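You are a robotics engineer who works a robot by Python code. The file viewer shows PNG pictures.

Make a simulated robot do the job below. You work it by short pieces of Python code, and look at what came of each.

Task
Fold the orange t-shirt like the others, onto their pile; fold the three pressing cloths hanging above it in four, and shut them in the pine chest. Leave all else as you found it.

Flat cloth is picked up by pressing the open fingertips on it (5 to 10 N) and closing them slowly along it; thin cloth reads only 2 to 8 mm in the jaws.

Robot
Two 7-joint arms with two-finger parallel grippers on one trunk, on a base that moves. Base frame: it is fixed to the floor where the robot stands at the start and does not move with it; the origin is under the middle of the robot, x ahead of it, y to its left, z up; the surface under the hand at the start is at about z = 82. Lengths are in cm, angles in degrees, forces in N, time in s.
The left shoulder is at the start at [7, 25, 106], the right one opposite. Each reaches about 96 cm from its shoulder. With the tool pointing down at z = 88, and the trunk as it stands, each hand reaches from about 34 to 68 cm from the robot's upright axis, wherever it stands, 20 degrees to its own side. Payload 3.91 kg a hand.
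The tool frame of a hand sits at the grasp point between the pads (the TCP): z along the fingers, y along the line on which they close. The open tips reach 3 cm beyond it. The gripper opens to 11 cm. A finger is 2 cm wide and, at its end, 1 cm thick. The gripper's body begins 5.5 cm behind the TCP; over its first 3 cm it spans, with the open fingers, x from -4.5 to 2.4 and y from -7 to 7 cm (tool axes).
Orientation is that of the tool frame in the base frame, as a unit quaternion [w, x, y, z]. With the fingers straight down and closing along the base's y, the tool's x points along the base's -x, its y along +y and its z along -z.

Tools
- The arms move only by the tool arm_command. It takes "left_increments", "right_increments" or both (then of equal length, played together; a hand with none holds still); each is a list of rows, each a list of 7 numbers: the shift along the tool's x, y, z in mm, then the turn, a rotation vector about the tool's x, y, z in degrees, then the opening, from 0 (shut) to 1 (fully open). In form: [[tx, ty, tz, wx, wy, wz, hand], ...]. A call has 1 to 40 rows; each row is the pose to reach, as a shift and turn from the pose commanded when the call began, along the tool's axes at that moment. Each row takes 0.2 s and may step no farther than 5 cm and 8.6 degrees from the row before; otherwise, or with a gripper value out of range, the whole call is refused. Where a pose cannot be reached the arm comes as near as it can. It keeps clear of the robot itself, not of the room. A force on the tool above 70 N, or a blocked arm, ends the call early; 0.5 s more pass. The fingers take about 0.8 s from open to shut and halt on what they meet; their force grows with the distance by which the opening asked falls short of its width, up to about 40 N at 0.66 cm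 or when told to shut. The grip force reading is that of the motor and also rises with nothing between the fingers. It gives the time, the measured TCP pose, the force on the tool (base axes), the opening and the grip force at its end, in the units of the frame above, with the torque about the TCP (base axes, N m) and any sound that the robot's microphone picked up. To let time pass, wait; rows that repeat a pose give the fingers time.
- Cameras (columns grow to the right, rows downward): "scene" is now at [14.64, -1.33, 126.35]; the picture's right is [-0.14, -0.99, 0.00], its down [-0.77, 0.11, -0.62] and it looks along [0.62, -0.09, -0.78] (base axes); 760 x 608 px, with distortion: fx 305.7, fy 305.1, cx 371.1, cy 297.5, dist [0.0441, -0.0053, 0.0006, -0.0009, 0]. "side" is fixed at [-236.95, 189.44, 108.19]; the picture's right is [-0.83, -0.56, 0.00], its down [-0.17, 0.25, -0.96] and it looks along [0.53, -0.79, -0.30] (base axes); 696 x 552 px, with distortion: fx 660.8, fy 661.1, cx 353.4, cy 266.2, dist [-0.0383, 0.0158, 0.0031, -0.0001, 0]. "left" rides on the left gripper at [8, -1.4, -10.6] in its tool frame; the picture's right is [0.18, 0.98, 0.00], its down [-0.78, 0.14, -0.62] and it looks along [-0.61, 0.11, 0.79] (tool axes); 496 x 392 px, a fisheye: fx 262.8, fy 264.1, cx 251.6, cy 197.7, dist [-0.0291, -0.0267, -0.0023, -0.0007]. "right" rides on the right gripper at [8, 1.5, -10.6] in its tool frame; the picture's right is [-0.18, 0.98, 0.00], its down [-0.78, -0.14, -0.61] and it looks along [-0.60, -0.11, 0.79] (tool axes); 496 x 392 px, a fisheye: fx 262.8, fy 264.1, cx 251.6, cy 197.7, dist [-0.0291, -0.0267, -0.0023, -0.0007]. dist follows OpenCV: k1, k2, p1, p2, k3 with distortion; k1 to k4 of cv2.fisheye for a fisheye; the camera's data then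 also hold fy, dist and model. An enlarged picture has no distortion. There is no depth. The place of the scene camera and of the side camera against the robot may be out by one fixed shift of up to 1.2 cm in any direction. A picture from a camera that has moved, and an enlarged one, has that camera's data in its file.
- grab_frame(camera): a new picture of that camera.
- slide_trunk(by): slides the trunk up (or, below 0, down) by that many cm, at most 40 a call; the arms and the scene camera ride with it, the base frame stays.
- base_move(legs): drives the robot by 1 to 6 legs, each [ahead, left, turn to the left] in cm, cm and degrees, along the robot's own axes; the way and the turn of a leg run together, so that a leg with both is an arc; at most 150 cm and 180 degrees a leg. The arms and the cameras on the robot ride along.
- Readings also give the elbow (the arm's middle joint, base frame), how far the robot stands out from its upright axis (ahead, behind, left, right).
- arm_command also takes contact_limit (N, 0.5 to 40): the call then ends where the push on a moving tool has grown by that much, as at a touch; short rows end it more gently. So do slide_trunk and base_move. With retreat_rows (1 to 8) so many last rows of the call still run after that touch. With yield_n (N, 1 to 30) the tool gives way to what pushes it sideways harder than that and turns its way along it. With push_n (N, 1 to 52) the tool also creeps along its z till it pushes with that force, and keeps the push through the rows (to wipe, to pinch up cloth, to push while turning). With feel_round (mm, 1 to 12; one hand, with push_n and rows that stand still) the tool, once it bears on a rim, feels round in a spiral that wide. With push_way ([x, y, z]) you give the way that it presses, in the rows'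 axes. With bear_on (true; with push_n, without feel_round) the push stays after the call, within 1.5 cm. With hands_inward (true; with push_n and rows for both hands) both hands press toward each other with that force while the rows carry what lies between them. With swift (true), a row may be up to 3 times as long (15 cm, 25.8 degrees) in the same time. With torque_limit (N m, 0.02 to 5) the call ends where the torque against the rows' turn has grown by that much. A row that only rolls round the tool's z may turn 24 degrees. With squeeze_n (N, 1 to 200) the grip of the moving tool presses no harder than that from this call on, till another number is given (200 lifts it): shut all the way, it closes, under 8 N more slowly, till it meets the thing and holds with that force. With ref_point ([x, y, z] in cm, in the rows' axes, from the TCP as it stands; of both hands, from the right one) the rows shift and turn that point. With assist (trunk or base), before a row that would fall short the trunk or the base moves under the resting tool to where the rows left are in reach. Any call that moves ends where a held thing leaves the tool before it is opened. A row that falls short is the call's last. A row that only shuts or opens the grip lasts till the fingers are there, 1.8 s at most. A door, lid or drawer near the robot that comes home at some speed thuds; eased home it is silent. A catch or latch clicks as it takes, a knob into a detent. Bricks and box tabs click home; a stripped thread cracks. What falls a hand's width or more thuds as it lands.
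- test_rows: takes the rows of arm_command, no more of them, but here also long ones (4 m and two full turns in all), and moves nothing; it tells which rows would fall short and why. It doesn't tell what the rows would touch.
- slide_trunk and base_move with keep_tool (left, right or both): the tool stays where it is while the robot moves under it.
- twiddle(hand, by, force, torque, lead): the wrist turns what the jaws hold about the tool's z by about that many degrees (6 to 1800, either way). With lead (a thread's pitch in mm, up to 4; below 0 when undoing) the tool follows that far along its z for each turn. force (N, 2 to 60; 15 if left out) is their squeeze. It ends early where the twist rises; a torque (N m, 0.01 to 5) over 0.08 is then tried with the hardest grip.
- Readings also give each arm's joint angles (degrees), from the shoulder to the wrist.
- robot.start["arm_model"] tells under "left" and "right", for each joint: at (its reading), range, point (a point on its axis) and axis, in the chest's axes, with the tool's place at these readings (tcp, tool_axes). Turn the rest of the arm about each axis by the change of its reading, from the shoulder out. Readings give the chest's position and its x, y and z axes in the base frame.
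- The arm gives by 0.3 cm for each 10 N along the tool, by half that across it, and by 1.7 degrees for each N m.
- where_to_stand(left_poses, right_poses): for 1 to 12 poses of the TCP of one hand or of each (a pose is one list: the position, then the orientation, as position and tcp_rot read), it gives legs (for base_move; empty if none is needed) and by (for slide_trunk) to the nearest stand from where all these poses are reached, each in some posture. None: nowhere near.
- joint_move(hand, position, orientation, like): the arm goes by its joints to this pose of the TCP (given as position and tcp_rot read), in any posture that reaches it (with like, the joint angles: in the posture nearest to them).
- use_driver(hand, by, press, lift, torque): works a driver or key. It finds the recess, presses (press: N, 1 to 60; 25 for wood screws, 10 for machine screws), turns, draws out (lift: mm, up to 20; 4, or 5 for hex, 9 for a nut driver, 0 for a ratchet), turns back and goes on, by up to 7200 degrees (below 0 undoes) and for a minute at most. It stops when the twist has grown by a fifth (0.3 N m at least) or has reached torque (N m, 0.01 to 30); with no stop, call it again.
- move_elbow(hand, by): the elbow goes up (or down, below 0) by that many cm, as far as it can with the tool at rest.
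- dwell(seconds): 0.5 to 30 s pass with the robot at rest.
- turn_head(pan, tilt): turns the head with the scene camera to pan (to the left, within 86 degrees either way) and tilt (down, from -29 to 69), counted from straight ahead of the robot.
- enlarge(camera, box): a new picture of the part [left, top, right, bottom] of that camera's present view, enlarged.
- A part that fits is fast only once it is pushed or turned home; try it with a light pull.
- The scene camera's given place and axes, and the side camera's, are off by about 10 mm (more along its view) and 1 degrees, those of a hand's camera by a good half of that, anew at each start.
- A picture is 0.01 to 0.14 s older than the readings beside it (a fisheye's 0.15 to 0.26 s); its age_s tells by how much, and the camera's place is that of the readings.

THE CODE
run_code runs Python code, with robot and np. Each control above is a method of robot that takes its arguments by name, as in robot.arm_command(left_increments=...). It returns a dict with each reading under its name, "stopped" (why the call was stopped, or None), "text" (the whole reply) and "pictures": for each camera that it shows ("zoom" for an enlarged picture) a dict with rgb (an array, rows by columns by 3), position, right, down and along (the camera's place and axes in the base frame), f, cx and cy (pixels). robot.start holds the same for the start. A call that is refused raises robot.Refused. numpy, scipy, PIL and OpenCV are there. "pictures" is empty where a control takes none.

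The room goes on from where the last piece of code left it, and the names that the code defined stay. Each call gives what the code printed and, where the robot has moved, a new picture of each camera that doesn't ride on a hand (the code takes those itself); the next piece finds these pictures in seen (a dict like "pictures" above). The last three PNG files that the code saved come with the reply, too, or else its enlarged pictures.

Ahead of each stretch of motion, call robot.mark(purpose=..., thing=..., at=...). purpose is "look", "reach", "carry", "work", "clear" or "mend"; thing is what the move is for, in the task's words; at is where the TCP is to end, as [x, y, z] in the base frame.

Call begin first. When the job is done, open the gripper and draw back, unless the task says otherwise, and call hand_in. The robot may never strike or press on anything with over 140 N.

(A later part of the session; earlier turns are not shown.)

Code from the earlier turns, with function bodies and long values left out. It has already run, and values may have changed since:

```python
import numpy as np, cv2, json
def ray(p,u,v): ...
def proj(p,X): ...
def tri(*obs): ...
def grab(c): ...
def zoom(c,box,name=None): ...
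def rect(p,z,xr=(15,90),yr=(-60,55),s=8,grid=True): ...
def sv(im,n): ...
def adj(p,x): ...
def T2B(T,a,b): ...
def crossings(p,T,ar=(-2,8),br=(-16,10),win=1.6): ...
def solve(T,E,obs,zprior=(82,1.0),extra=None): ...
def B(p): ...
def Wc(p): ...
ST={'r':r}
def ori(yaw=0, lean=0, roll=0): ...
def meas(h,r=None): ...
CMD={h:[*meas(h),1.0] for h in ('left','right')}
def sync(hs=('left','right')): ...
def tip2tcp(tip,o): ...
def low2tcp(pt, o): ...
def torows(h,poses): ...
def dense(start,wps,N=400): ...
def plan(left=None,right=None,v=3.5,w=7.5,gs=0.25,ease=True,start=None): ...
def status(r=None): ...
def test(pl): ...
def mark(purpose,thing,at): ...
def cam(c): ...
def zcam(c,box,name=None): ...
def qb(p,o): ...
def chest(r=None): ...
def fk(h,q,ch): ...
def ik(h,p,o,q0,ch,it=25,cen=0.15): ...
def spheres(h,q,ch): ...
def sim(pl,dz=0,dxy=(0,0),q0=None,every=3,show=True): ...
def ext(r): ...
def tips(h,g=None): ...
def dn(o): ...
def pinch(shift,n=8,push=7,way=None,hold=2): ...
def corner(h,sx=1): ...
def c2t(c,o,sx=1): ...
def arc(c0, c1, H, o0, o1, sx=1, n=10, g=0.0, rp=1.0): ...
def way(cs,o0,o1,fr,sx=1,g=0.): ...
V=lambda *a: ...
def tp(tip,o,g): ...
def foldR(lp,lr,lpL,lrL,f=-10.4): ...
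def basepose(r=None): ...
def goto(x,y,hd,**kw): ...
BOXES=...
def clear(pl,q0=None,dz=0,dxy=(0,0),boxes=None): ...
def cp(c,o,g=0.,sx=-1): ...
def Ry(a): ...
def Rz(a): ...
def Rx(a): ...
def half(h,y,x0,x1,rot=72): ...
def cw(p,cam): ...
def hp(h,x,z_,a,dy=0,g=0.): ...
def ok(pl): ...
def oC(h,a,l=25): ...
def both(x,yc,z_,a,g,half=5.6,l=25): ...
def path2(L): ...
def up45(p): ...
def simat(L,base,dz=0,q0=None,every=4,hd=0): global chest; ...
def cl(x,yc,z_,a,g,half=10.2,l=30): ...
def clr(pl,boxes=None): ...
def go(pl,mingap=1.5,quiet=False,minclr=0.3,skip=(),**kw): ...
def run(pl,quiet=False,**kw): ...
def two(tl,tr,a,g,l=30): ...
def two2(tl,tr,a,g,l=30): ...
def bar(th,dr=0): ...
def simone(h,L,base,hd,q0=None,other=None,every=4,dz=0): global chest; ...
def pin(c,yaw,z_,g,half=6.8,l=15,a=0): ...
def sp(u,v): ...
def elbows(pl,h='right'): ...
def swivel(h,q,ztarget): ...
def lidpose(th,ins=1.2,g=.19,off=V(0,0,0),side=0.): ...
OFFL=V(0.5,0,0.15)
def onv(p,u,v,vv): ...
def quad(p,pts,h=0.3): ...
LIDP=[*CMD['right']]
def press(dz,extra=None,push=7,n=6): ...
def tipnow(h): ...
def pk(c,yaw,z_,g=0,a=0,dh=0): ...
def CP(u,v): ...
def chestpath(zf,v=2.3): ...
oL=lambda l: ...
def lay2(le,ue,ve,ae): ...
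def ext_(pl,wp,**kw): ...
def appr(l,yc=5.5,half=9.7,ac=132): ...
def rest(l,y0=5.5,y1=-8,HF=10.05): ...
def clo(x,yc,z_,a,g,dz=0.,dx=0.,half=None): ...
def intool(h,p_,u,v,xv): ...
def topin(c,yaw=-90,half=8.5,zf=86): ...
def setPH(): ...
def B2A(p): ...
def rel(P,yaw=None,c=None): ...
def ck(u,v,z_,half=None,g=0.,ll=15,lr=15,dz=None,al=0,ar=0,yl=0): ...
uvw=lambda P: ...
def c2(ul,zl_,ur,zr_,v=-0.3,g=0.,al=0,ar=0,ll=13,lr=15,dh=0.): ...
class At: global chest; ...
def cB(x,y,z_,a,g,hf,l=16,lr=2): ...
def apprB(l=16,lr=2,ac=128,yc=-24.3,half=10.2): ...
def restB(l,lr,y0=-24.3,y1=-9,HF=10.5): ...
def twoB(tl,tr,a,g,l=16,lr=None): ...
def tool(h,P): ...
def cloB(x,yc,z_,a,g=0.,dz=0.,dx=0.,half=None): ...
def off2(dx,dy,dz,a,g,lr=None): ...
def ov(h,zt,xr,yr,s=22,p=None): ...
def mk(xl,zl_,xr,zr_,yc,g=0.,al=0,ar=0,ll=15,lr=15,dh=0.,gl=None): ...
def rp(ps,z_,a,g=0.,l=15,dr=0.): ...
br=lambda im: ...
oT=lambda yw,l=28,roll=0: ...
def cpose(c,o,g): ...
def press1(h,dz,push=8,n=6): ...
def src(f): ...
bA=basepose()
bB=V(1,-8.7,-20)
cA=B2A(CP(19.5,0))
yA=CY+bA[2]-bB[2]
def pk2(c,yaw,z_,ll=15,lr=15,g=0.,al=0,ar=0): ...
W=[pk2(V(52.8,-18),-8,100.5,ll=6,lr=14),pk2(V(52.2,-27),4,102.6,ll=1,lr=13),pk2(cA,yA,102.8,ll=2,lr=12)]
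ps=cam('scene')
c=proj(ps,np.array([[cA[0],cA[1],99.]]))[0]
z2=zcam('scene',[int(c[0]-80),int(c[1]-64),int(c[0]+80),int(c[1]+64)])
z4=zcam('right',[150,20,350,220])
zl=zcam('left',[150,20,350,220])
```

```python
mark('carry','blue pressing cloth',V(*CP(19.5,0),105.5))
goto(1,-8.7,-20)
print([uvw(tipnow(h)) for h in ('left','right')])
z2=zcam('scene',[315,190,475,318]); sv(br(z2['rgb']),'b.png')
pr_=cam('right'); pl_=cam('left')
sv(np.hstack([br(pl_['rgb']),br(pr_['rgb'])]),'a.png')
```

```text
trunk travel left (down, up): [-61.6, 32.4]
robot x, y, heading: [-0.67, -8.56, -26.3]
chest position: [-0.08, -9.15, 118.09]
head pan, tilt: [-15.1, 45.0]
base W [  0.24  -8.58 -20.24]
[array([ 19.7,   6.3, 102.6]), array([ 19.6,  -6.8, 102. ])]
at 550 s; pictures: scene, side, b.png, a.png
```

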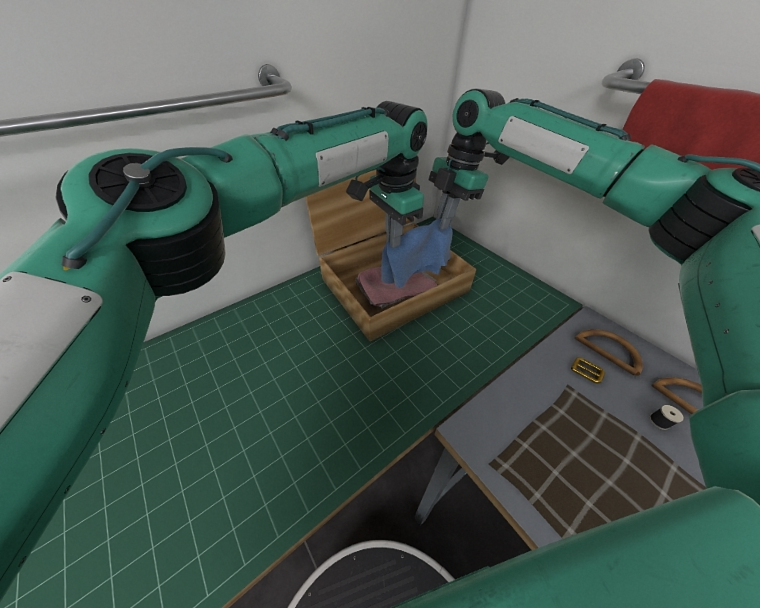

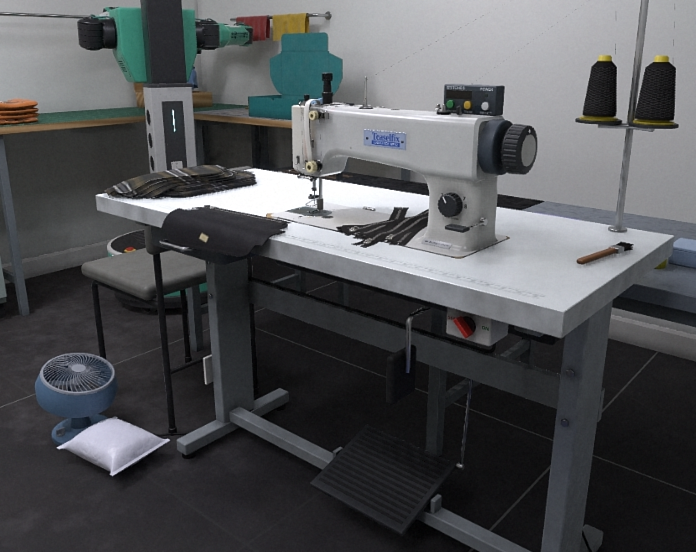

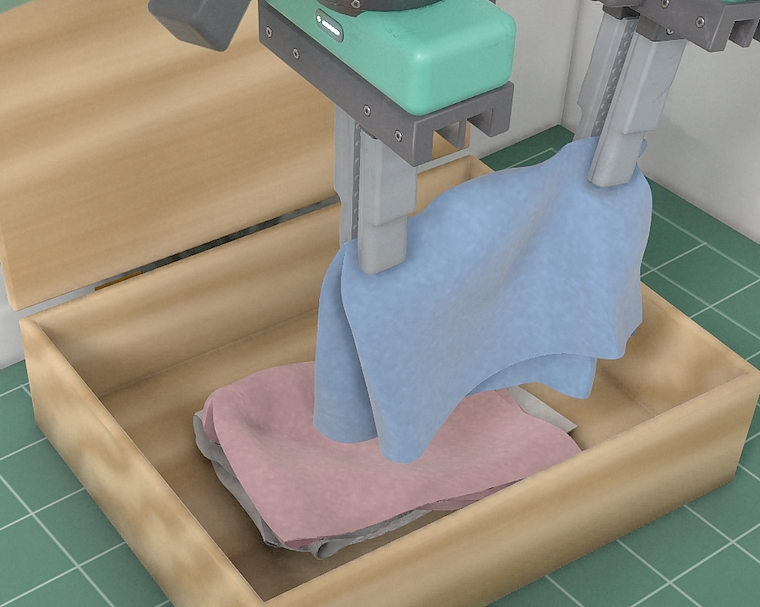

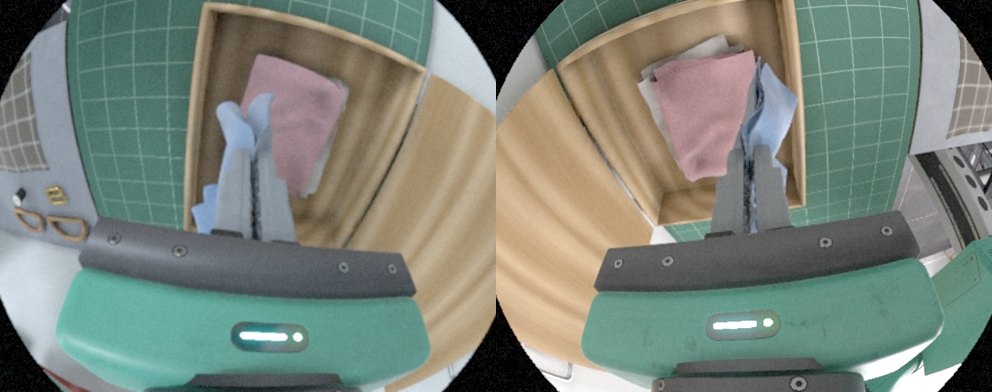

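```python
def chestview(p,zt,s=18,ur=(-2,28),vr=(-17,17)):
    us=np.arange(ur[0],ur[1],1/s); vs=np.arange(vr[1],vr[0],-1/s)
    Ug,Vg=np.meshgrid(us,vs,indexing='ij')
    o0=np.array(CP(0,0)); eu=np.array(CP(1,0))-o0; ev=np.array(CP(0,1))-o0
    XY=o0+Ug.ravel()[:,None]*eu+Vg.ravel()[:,None]*ev
    P=np.c_[XY,np.full(len(XY),zt)]
    uv=proj(p,P).astype(np.float32); dd=(P-p['position'])@p['along']; uv[dd<0.35*np.linalg.norm(P-p['position'],axis=1)]=-10
    im=np.ascontiguousarray(cv2.remap(p['rgb'],uv[:,0].reshape(Ug.shape),uv[:,1].reshape(Ug.shape),cv2.INTER_CUBIC))
    im=np.ascontiguousarray(br(im))
    for u in range(0,ur[1],5):
        for v in range(-15,16,5): cv2.drawMarker(im,(int((vr[1]-v)*s),int((u-ur[0])*s)),(255,255,0),cv2.MARKER_CROSS,7,1)
        cv2.putText(im,str(u),(2,int((u-ur[0])*s)+4),0,0.45,(255,255,0),1)
    for v in range(-15,16,5): cv2.putText(im,str(v),(int((vr[1]-v)*s)-8,12),0,0.45,(255,255,0),1)
    return im
zl=zcam('left',[170,0,430,230]); zr=zcam('right',[70,0,330,230])
sv(np.hstack([chestview(zl,85),chestview(zr,84.5)]),'a.png')
VB=-1.0
W1=[ck(19.8,-0.6,100.0,al=-4,ll=2,lr=12),ck(21,VB,97.4,al=-15,ar=-5,ll=3,lr=12)]
W2=[c2(18.2,96.2,20.2,94.6,v=VB,al=-14,ar=-6,ll=3,lr=12),c2(15.8,93.5,17.6,91.8,v=VB,al=-10,ar=-5,ll=3,lr=12),c2(13.2,90.8,14.4,89.1,v=VB,al=-2,ll=4,lr=12),c2(10.8,88.1,11.4,86.5,v=VB,al=8,ar=6,ll=5,lr=12)]
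pl=plan(**path2(W1+W2),v=1.6); test(pl); sim(pl); print(clr(pl))
```

```text
15 left hand would fall short: row 4, 5, 6, 7, 8, 9, 10, 11, 12, 13, 14, 15 (row 4: joint 2 at its end (1 is at the shoulder); short by 0.5 cm and 2.0 degrees; no clear posture reaches the last pose from here; it does with the base 10.0 cm ahead and 0.0 to the left; it does with the tool turned by [-25.0, -16.0, -1.0] degrees about the base axes; with assist the robot looks for a place from which the rows are in reach)
0 err 0.0 gap 6.7 tab 27.2 xhi 62 [ 98 -21 -96  37 103 -90 -17] [ 95  47 -90  73 104 -92 -79]
3 err 2.7 gap 9.2 tab 22.9 xhi 65 [ 92 -22 -90  26 104 -93 -23] [ 93  47 -93  72 104 -91 -81]
6 err 9.0 gap 14.8 tab 19.2 xhi 72 [ 89 -22 -90  13 101 -94 -40] [ 90  46 -94  69 104 -89 -74]
9 err 9.0 gap 14.8 tab 16.2 xhi 72 [ 87 -22 -90  12  95 -87 -40] [ 86  41 -92  62 102 -85 -79]
12 err 7.0 gap 12.9 tab 13.1 xhi 70 [ 84 -22 -90  16  86 -79 -35] [ 82  38 -89  57  99 -79 -85]
14 err 5.7 gap 11.7 tab 11.7 xhi 69 [ 83 -22 -90  18  81 -75 -32] [ 80  37 -87  55  97 -76 -88]
{'err': 9.1, 'gap': 6.7, 'table': 11.7, 'xmax': 73.0}
{('left', 'rail'): (4.0, 'row', 5, 'sph', 14), ('left', 'lid'): (-2.3, 'row', 10, 'sph', 16), ('left', 'cleft'): (2.0, 'row', 11, 'sph', 20), ('left', 'wall'): (5.0, 'row', 10, 'sph', 16), ('left', 'table'): (6.0, 'row', 14, 'sph', 20), ('right', 'redcloths'): (4.3, 'row', 2, 'sph', 5), ('right', 'cfront'): (5.2, 'row', 7, 'sph', 20), ('right', 'cright'): (3.6, 'row', 14, 'sph', 19), ('right', 'lid'): (4.3, 'row', 14, 'sph', 17), ('right', 'table'): (4.7, 'row', 14, 'sph', 20)}
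at 551 s; pictures: scene, side, a.png
```

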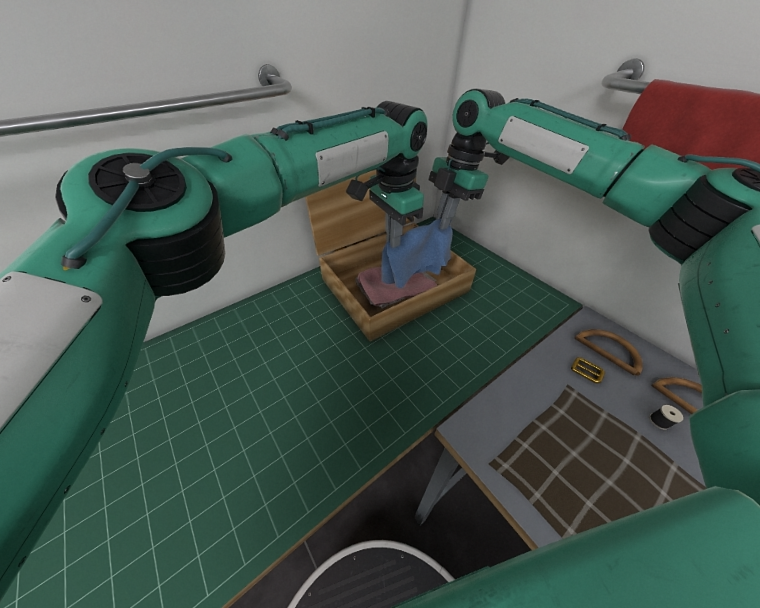

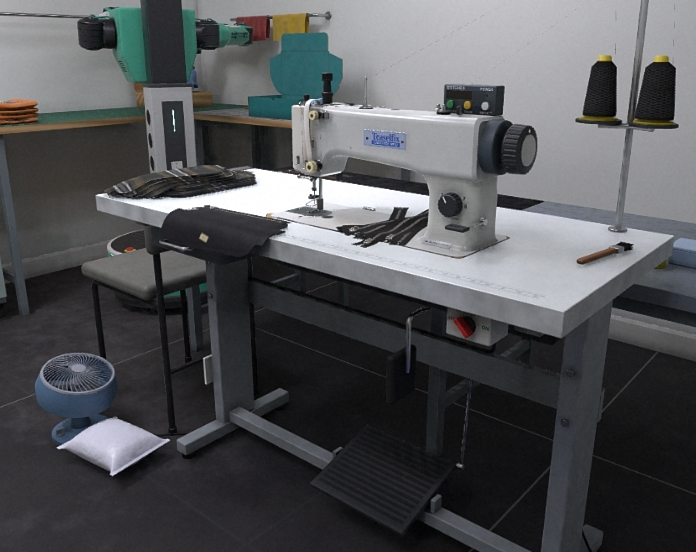

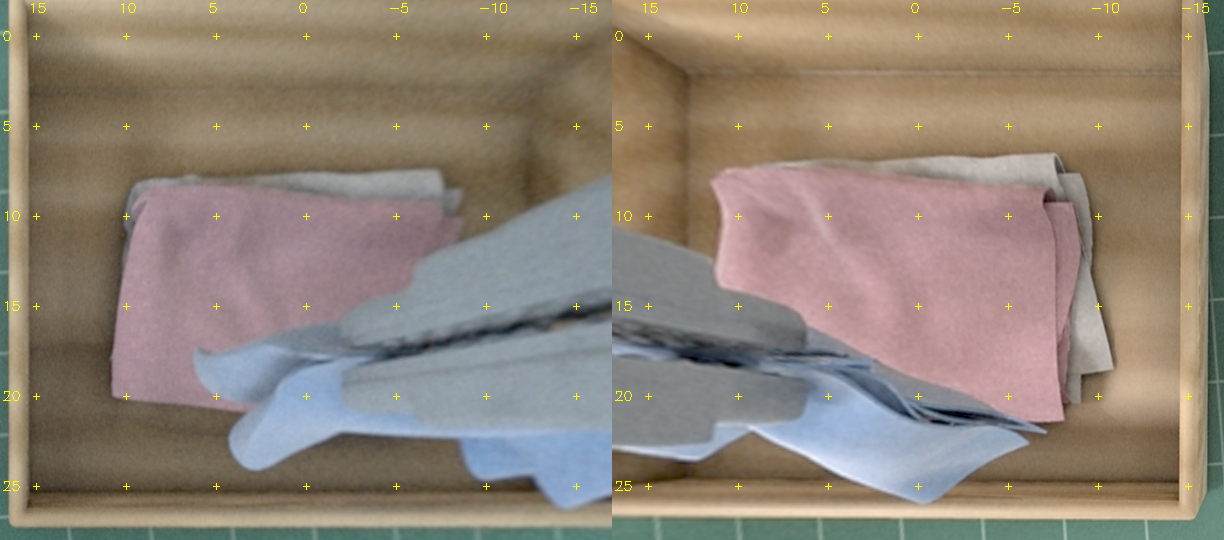

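```python
def layW(VB,ll,k=1.0):
    return [c2(20.0,99.8,18.9,98.6,v=VB*0.5-0.15,al=-3*k,ar=0,ll=(ll+2)/2+1.5,lr=12),
            c2(21.5,97.2,19.8,95.8,v=VB,al=-10*k,ar=-2,ll=ll,lr=12),
            c2(18.0,96.0,19.2,94.3,v=VB,al=-9*k,ar=-4,ll=ll,lr=12),
            c2(15.2,93.3,17.0,91.7,v=VB,al=-5*k,ar=-3,ll=ll,lr=12),
            c2(12.6,90.7,14.2,89.0,v=VB,al=2,ar=1,ll=ll,lr=12),
            c2(10.2,88.2,11.4,86.5,v=VB,al=9,ar=6,ll=ll,lr=12)]
for VB,ll,k in ((-0.3,13,1),(-0.3,11,1),(-0.3,9,1),(-0.3,9,.5),(0.7,9,1),(0.7,7,.5)):
    pl=plan(**path2(layW(VB,ll,k)),v=1.6); print(VB,ll,k,end=' '); 
    import io,contextlib
    b=io.StringIO()
    with contextlib.redirect_stdout(b): test(pl)
    print(b.getvalue()[:170].strip())
```

```text
-0.3 13 1 16 every row is in reach
-0.3 11 1 16 every row is in reach
-0.3 9 1 16 every row is in reach
-0.3 9 0.5 16 every row is in reach
0.7 9 1 16 every row is in reach
0.7 7 0.5 16 every row is in reach
at 551 s; pictures: scene, side
```

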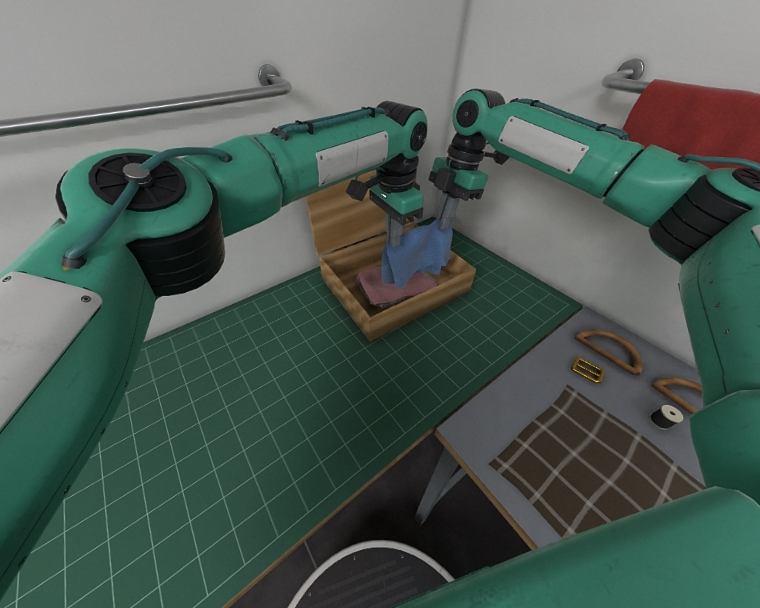

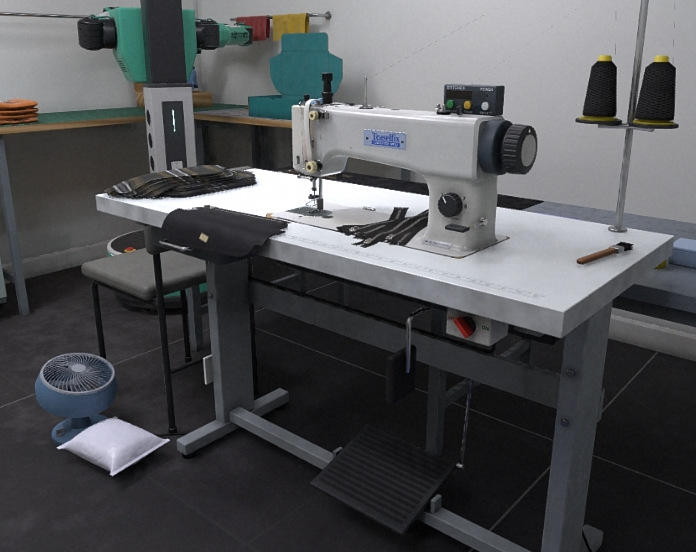

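```python
Wl=layW(-0.3,9.5,1.0)
pl=plan(**path2(Wl),v=1.6); sim(pl,every=4); print(clr(pl))
mark('carry','blue pressing cloth',V(*CP(11,0),90))
r=go(plan(**path2(Wl[:2]),v=1.8))
z2=zcam('scene',[335,215,465,319]); sv(br(z2['rgb']),'b.png')
zl=zcam('left',[140,0,400,230]); zr=zcam('right',[100,0,360,230])
sv(np.hstack([chestview(zl,85.5),chestview(zr,84.5)]),'a.png')
print([uvw(tipnow(h)) for h in ('left','right')])
```

```text
0 err 0.0 gap 6.9 tab 27.2 xhi 62 [ 98 -20 -96  39 103 -89 -15] [ 95  47 -90  72 104 -93 -80]
4 err 0.0 gap 8.4 tab 21.7 xhi 62 [ 91 -13 -90  48 101 -82  -6] [ 91  46 -93  71 103 -90 -88]
8 err 0.0 gap 8.4 tab 18.5 xhi 66 [ 88 -20 -89  29  99 -85 -32] [ 89  44 -93  68 103 -87 -76]
12 err 0.0 gap 8.4 tab 14.3 xhi 66 [ 85 -20 -90  27  89 -77 -34] [ 83  39 -90  60  99 -80 -80]
15 err 0.0 gap 8.4 tab 11.7 xhi 66 [ 83 -20 -91  28  82 -72 -32] [ 80  37 -87  57  96 -76 -84]
{'err': 0.0, 'gap': 6.9, 'table': 11.7, 'xmax': 66.4}
{('left', 'cfront'): (7.9, 'row', 5, 'sph', 20), ('left', 'lid'): (2.4, 'row', 15, 'sph', 16), ('left', 'cleft'): (6.0, 'row', 15, 'sph', 19), ('left', 'table'): (6.4, 'row', 15, 'sph', 20), ('right', 'redcloths'): (4.5, 'row', 0, 'sph', 5), ('right', 'cfront'): (5.7, 'row', 8, 'sph', 20), ('right', 'cright'): (4.3, 'row', 15, 'sph', 19), ('right', 'lid'): (4.3, 'row', 15, 'sph', 17), ('right', 'table'): (4.7, 'row', 15, 'sph', 20)}
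gap 6.9 {}
left p [ 52.46 -50.83 100.16] z [-0.16 -0.18 -0.97] F [ 0.45 -0.45 -0.8 ] open 0.32 gf 40.1 q [  97  -13 -102   50  114  -76   -6] elb [ 48. -11. 122.]
right p [ 52.79 -65.26  98.77] z [-0.04  0.2  -0.98] F [ 0.69  0.17 -0.1 ] open 0.43 gf 39.9 q [ 86  46 -84  72  98 -93 -87] elb [ 16. -70. 117.]
t 552.7 stopped None
[array([21.6,  6.4, 97.2]), array([19.9, -6.8, 95.8])]
at 553 s; pictures: scene, side, b.png, a.png
```

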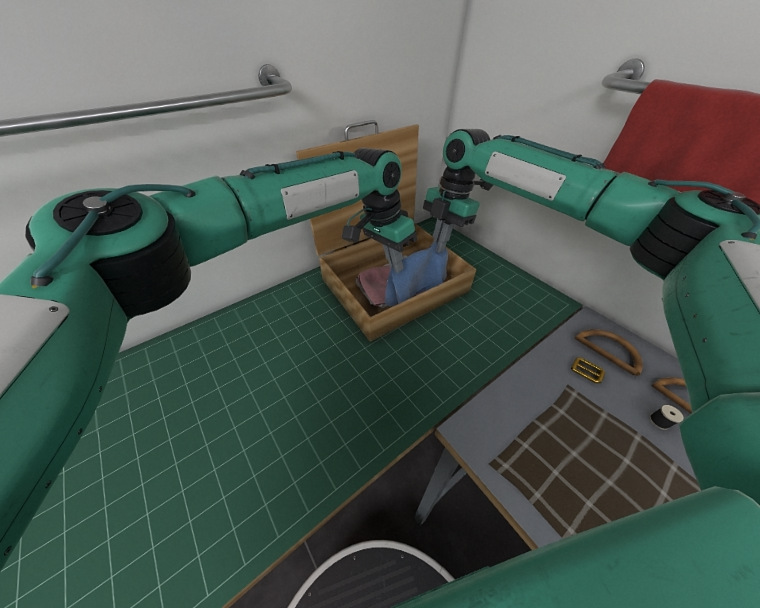

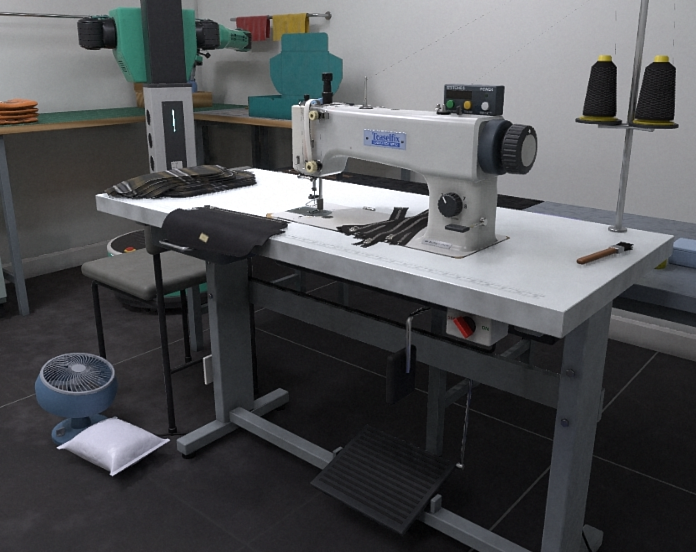

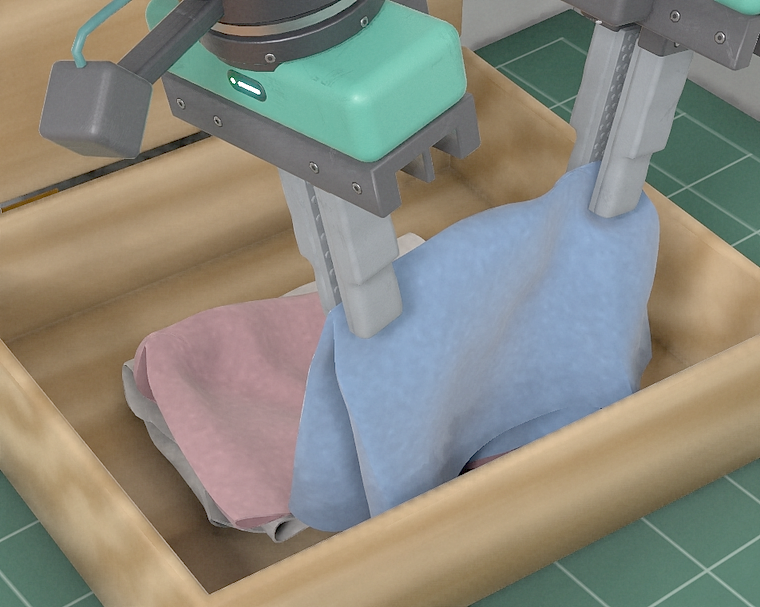

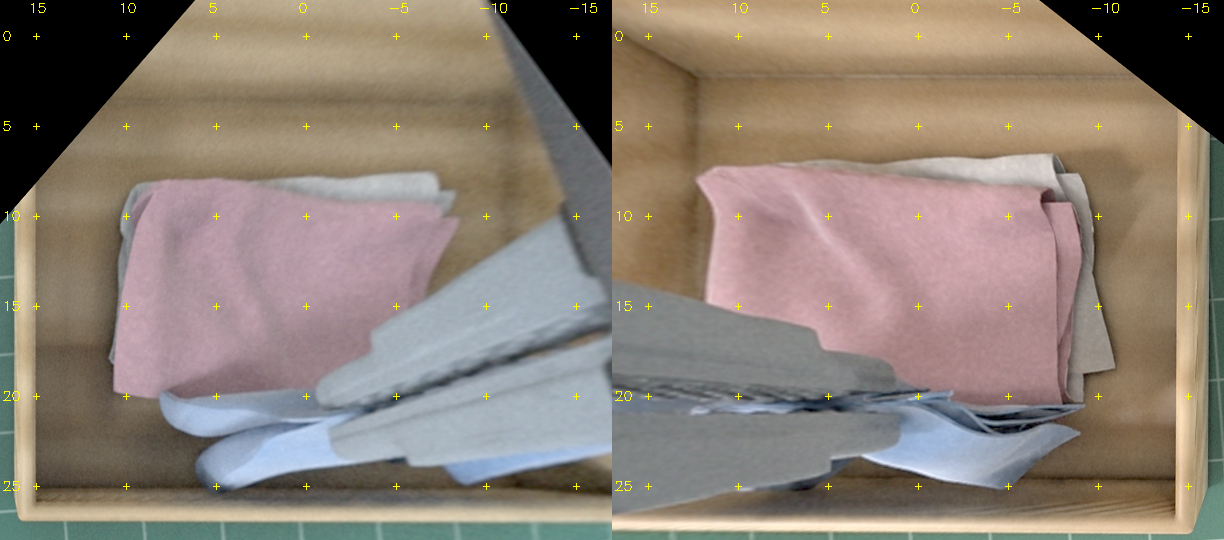

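```python
r=go(plan(**path2(Wl[2:4]),v=1.5))
z2=zcam('scene',[335,215,465,319]); sv(br(z2['rgb']),'b.png')
zl=zcam('left',[110,20,370,250]); zr=zcam('right',[130,20,390,250])
sv(np.hstack([chestview(zl,85.5),chestview(zr,84.5)]),'a.png')
print([uvw(tipnow(h)) for h in ('left','right')])
```

```text
gap 8.3 {}
left p [ 58.62 -51.56  96.35] z [-0.11 -0.14 -0.98] F [ 0.04 -0.4  -0.8 ] open 0.32 gf 40.3 q [  92  -20 -103   28  112  -80  -35] elb [ 45. -15. 118.]
right p [ 55.5  -65.46  94.71] z [-0.01  0.21 -0.98] F [ 0.52 -0.15  0.1 ] open 0.43 gf 40.2 q [ 85  43 -87  67  98 -88 -75] elb [ 18. -69. 115.]
t 556.0 stopped None
[array([15.2,  6.2, 93.4]), array([17.1, -6.8, 91.8])]
at 556 s; pictures: scene, side, b.png, a.png
```

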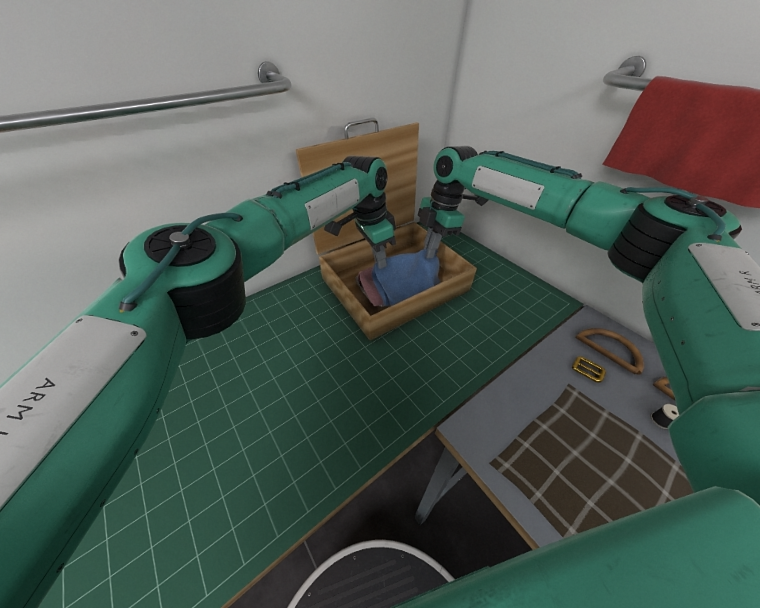

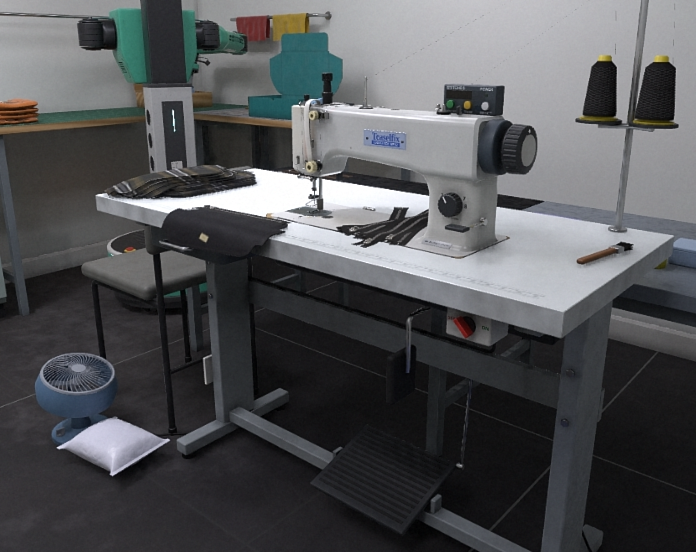

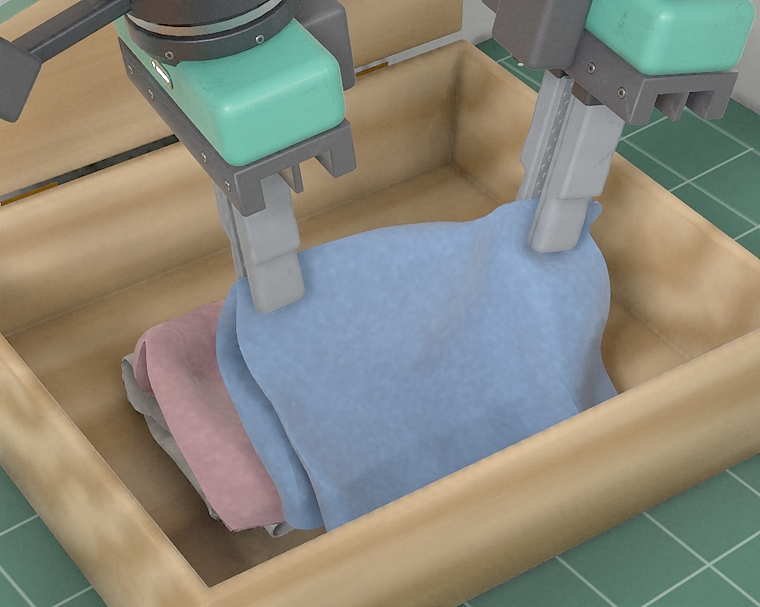

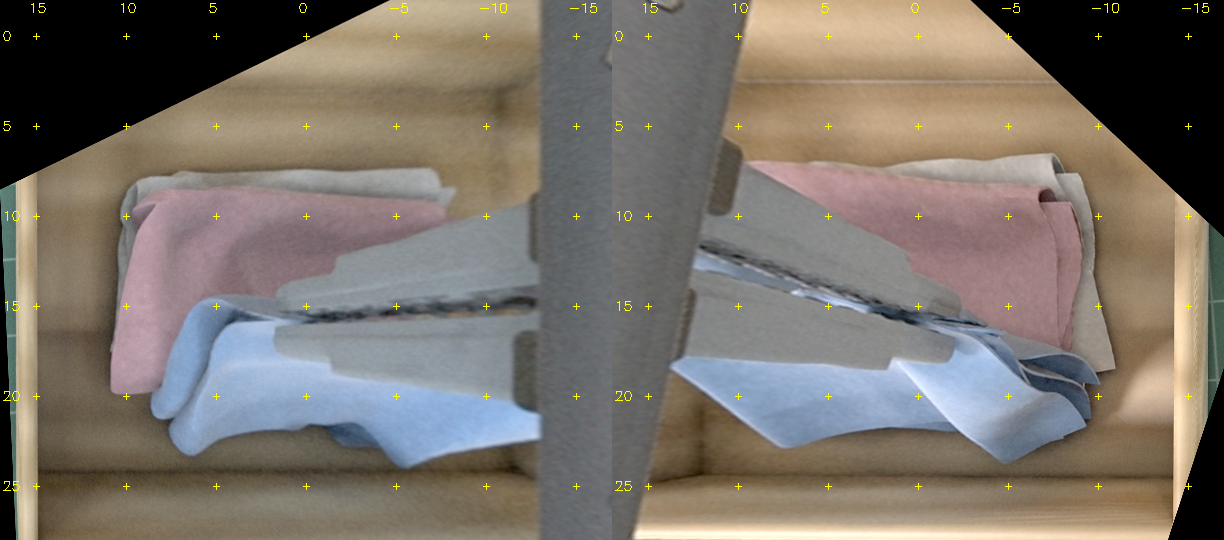

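```python
Wl2=[c2(12.4,90.7,14.0,89.0,v=-0.3,al=2,ar=1,ll=9.5,lr=12),c2(9.9,88.3,11.0,86.6,v=-0.3,al=9,ar=6,ll=10,lr=12)]
r=go(plan(**path2(Wl2),v=1.5))
z2=zcam('scene',[335,215,465,319]); sv(br(z2['rgb']),'b.png')
zl=zcam('left',[60,30,340,260]); zr=zcam('right',[160,30,440,260])
sv(np.hstack([chestview(zl,85.8),chestview(zr,84.8)]),'a.png')
sv(np.hstack([br(zl['rgb']),br(zr['rgb'])]),'c.png')
print([uvw(tipnow(h)) for h in ('left','right')])
```

```text
gap 8.4 {('left', 'lid'): (2.1, 7, 16), ('right', 'lid'): (3.9, 7, 17)}
left p [ 63.14 -51.67  91.3 ] z [ 0.13 -0.19 -0.97] F [-0.27 -0.33 -0.7 ] open 0.32 gf 39.9 q [  89  -20 -110   30  104  -66  -30] elb [ 45. -14. 117.]
right p [ 61.1  -65.86  89.59] z [ 0.13  0.19 -0.97] F [0.49 0.15 0.  ] open 0.41 gf 40.3 q [ 80  37 -85  57  95 -77 -84] elb [ 21. -67. 112.]
t 558.1 stopped None
[array([10. ,  6.4, 88.4]), array([11. , -6.8, 86.7])]
at 558 s; pictures: scene, side, b.png, a.png, c.png
```

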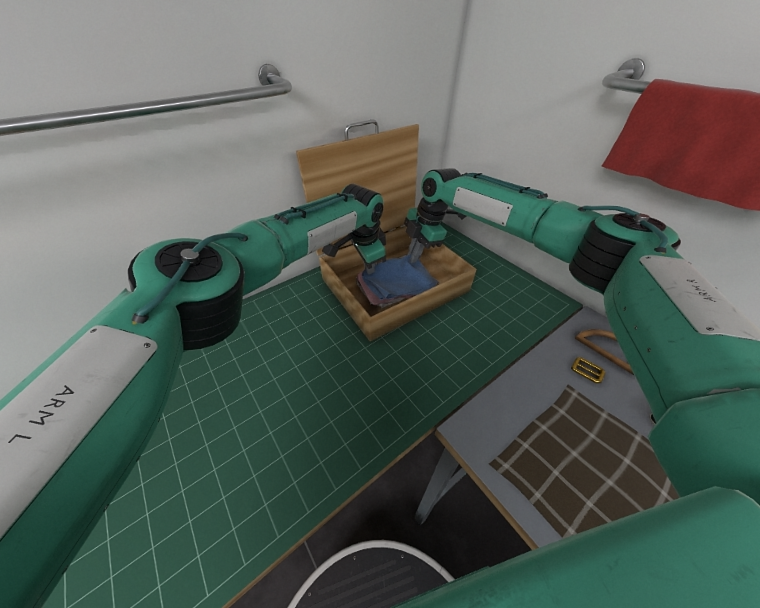

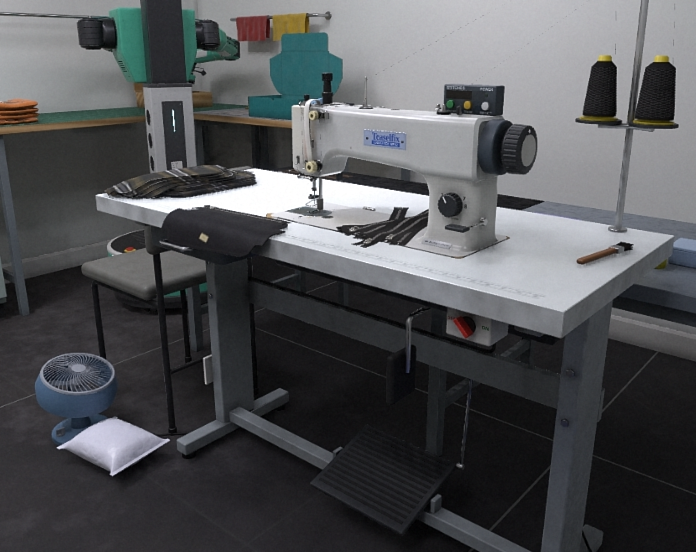

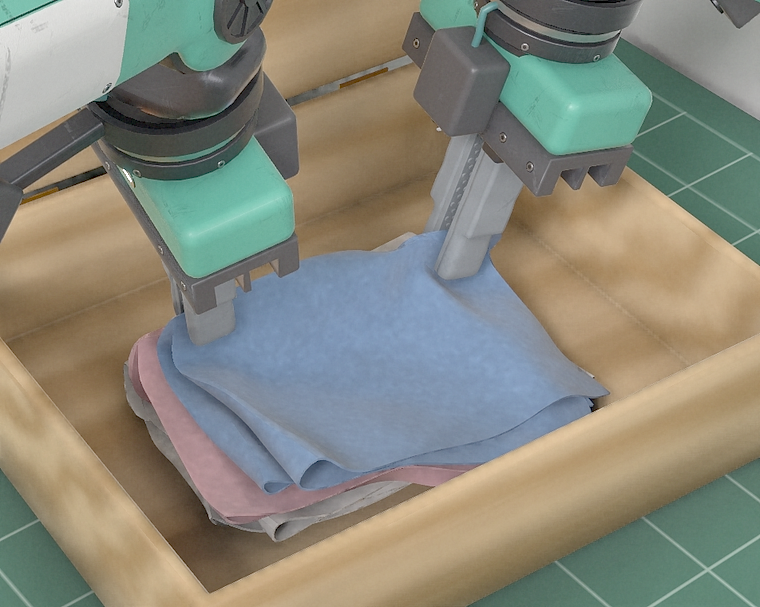

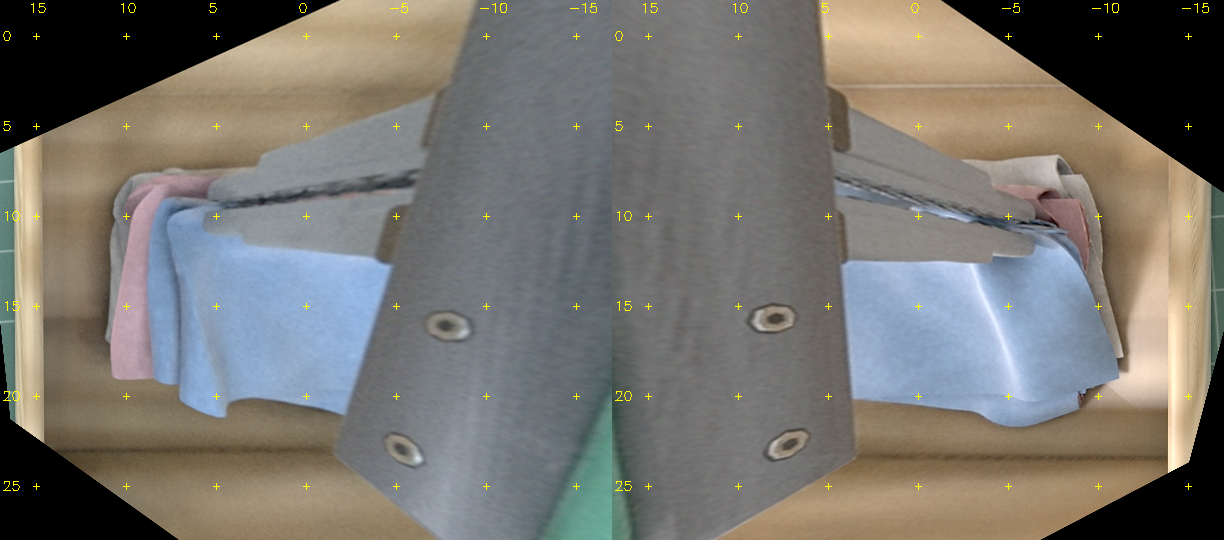

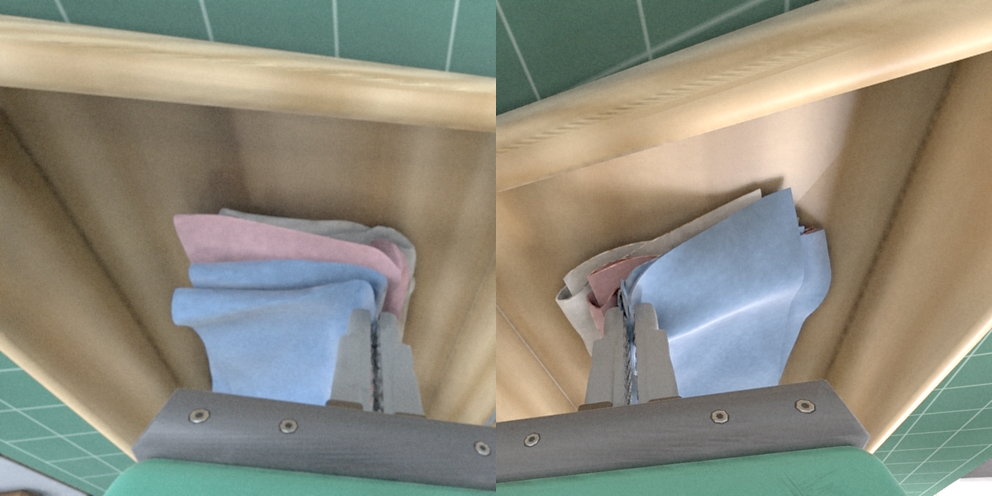

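```python
def c3(ul,zl_,ur,zr_,gl,gr,al,ar,dh=0.,ll=10,lr=12):
    w=c2(ul,zl_,ur,zr_,v=-0.3,al=al,ar=ar,ll=ll,lr=lr,dh=dh)
    return {'left':(w['left'][0],w['left'][1],gl),'right':(w['right'][0],w['right'][1],gr)}
mark('clear','blue pressing cloth',V(*CP(12,0),97))
Wr=[c3(9.1,88.3,9.9,86.6,.16,.22,11,9),c3(8.7,89.0,9.1,87.0,.25,.38,13,12,dh=.2),c3(9.0,91.8,9.4,90.2,.27,.40,13,12,dh=.6),c3(11.5,95.5,11.5,95,.27,.36,12,10,dh=1)]
pl=plan(**path2(Wr),v=1.8,gs=.08)
r=go(pl)
z2=zcam('scene',[335,215,465,319]); sv(br(z2['rgb']),'b.png')
zl=zcam('left',[90,20,350,250]); zr=zcam('right',[140,20,400,250])
sv(np.hstack([chestview(zl,86.5),chestview(zr,85.5)]),'a.png')
sv(np.hstack([br(zl['rgb']),br(zr['rgb'])]),'c.png')
```

```text
gap 8.5 {('left', 'lid'): (1.6, 4, 16), ('right', 'lid'): (3.1, 4, 17)}
left p [ 61.41 -50.62  98.41] z [ 0.2  -0.19 -0.96] F [-0.09 -0.11 -0.6 ] open 3.04 gf 0.0 q [  98  -14 -111   46  103  -66  -16] elb [ 47. -11. 123.]
right p [ 60.33 -66.92  97.92] z [ 0.19  0.2  -0.96] F [ 0.51 -0.05  0.  ] open 3.92 gf 0.0 q [ 85  41 -83  62  96 -80 -87] elb [ 19. -69. 116.]
t 561.6 stopped None
at 562 s; pictures: scene, side, b.png, a.png, c.png
```

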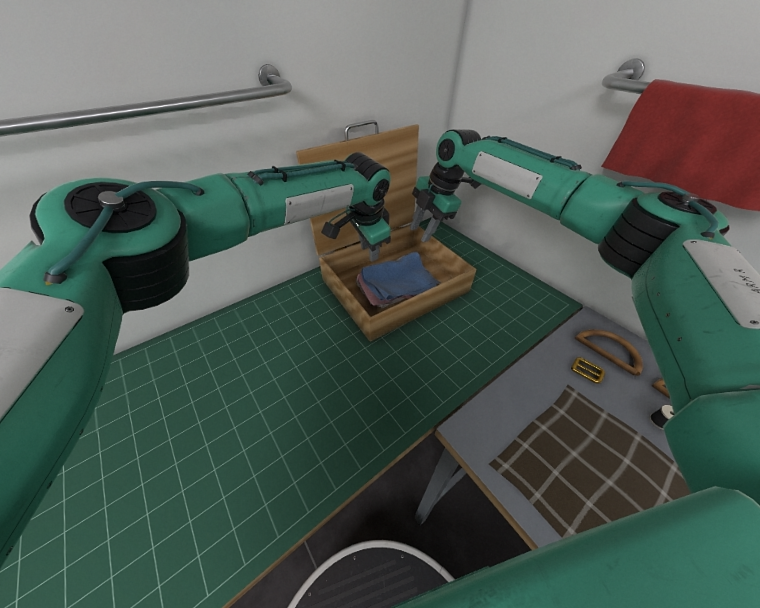

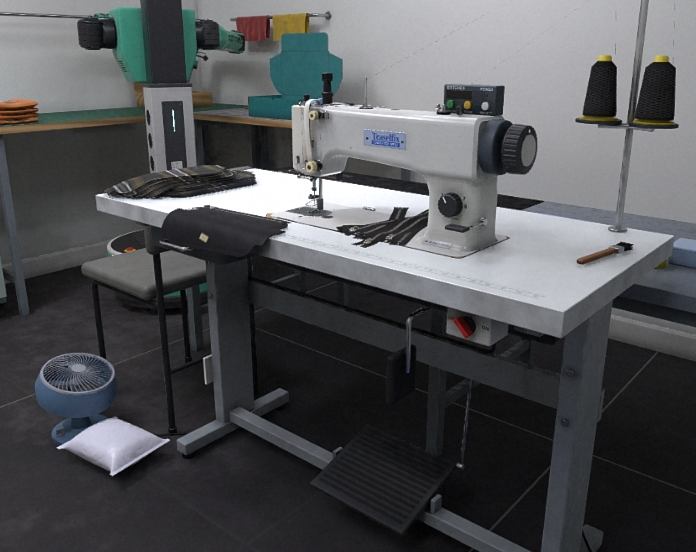

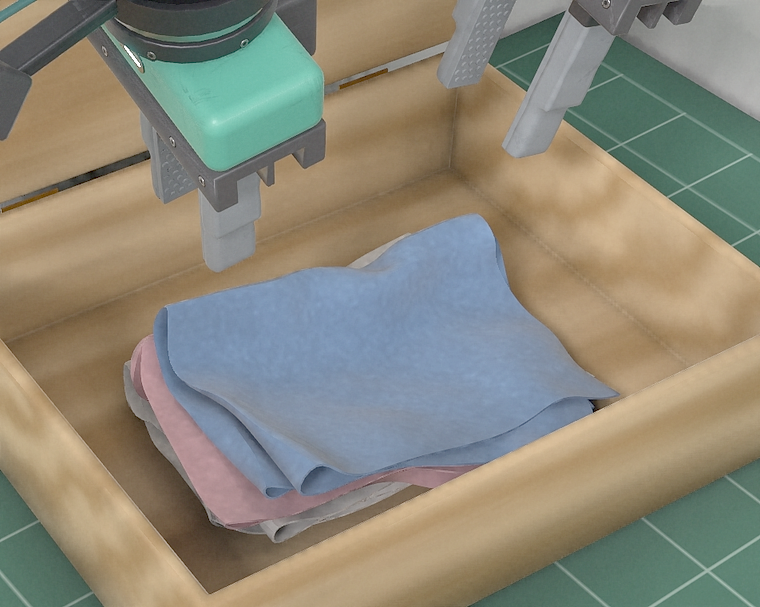

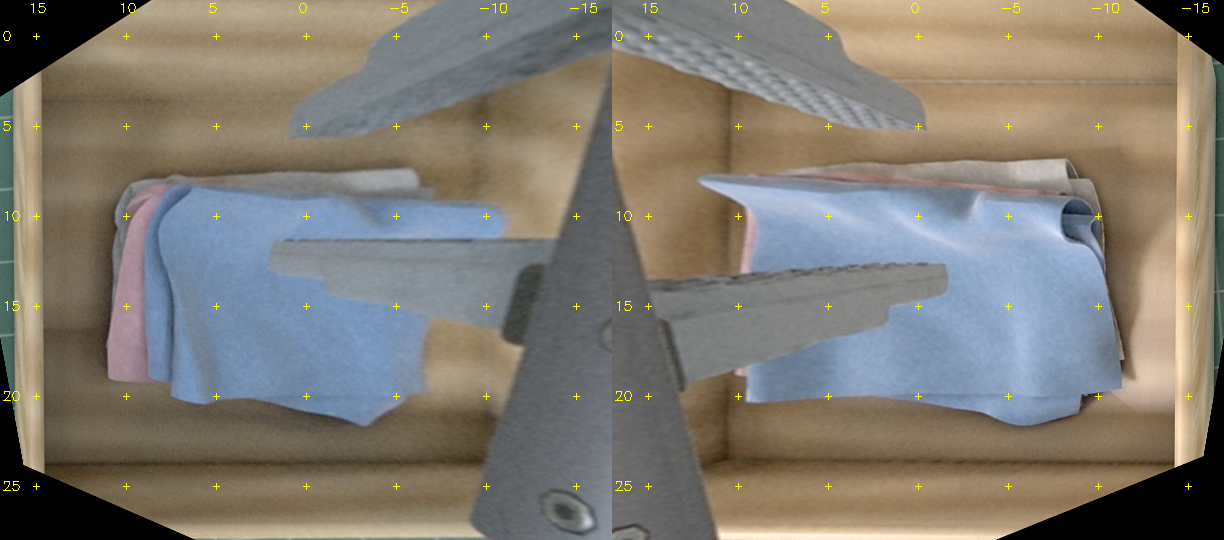

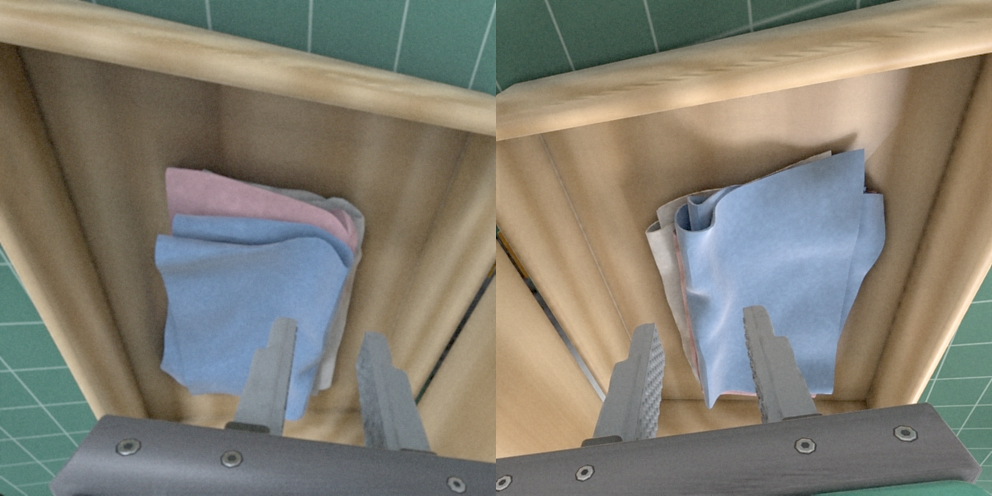

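```python
print(LIDP); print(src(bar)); print(OFFL, bar(95), bar(0))
ps=cam('scene'); c=proj(ps,np.array([bar(95)+OFFL]))[0]; print(c)
z2=zcam('scene',[int(c[0]-50),int(c[1]-25),int(c[0]+50),int(c[1]+55)]); im=np.ascontiguousarray(br(z2['rgb']))
ev=V(*(np.array(CP(0,1))-np.array(CP(0,0))),0)
for th,col in ((93,(255,0,0)),(95,(255,255,0)),(97,(0,0,255))):
    for q in proj(z2,np.array([bar(th)+OFFL+k*ev for k in (-4,0,4)])): cv2.circle(im,(int(q[0]),int(q[1])),3,col,-1)
sv(im,'a.png')
print(lidpose(95,.9,.19,OFFL)[0], lidpose(94,1.4,.18,OFFL)[0])
print(ST['r']['right_joint angles'],ST['r']['left_joint angles'])
```

```text
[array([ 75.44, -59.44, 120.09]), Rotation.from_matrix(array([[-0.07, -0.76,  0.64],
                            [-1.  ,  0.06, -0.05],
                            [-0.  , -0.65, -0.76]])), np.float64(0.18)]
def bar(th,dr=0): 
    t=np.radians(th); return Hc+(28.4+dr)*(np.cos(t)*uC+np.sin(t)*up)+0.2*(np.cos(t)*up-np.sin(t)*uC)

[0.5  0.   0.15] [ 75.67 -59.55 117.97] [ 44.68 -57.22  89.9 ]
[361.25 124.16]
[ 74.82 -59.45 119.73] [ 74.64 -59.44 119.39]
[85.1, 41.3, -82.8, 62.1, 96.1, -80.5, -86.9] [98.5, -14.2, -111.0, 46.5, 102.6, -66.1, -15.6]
at 562 s; pictures: a.png
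```

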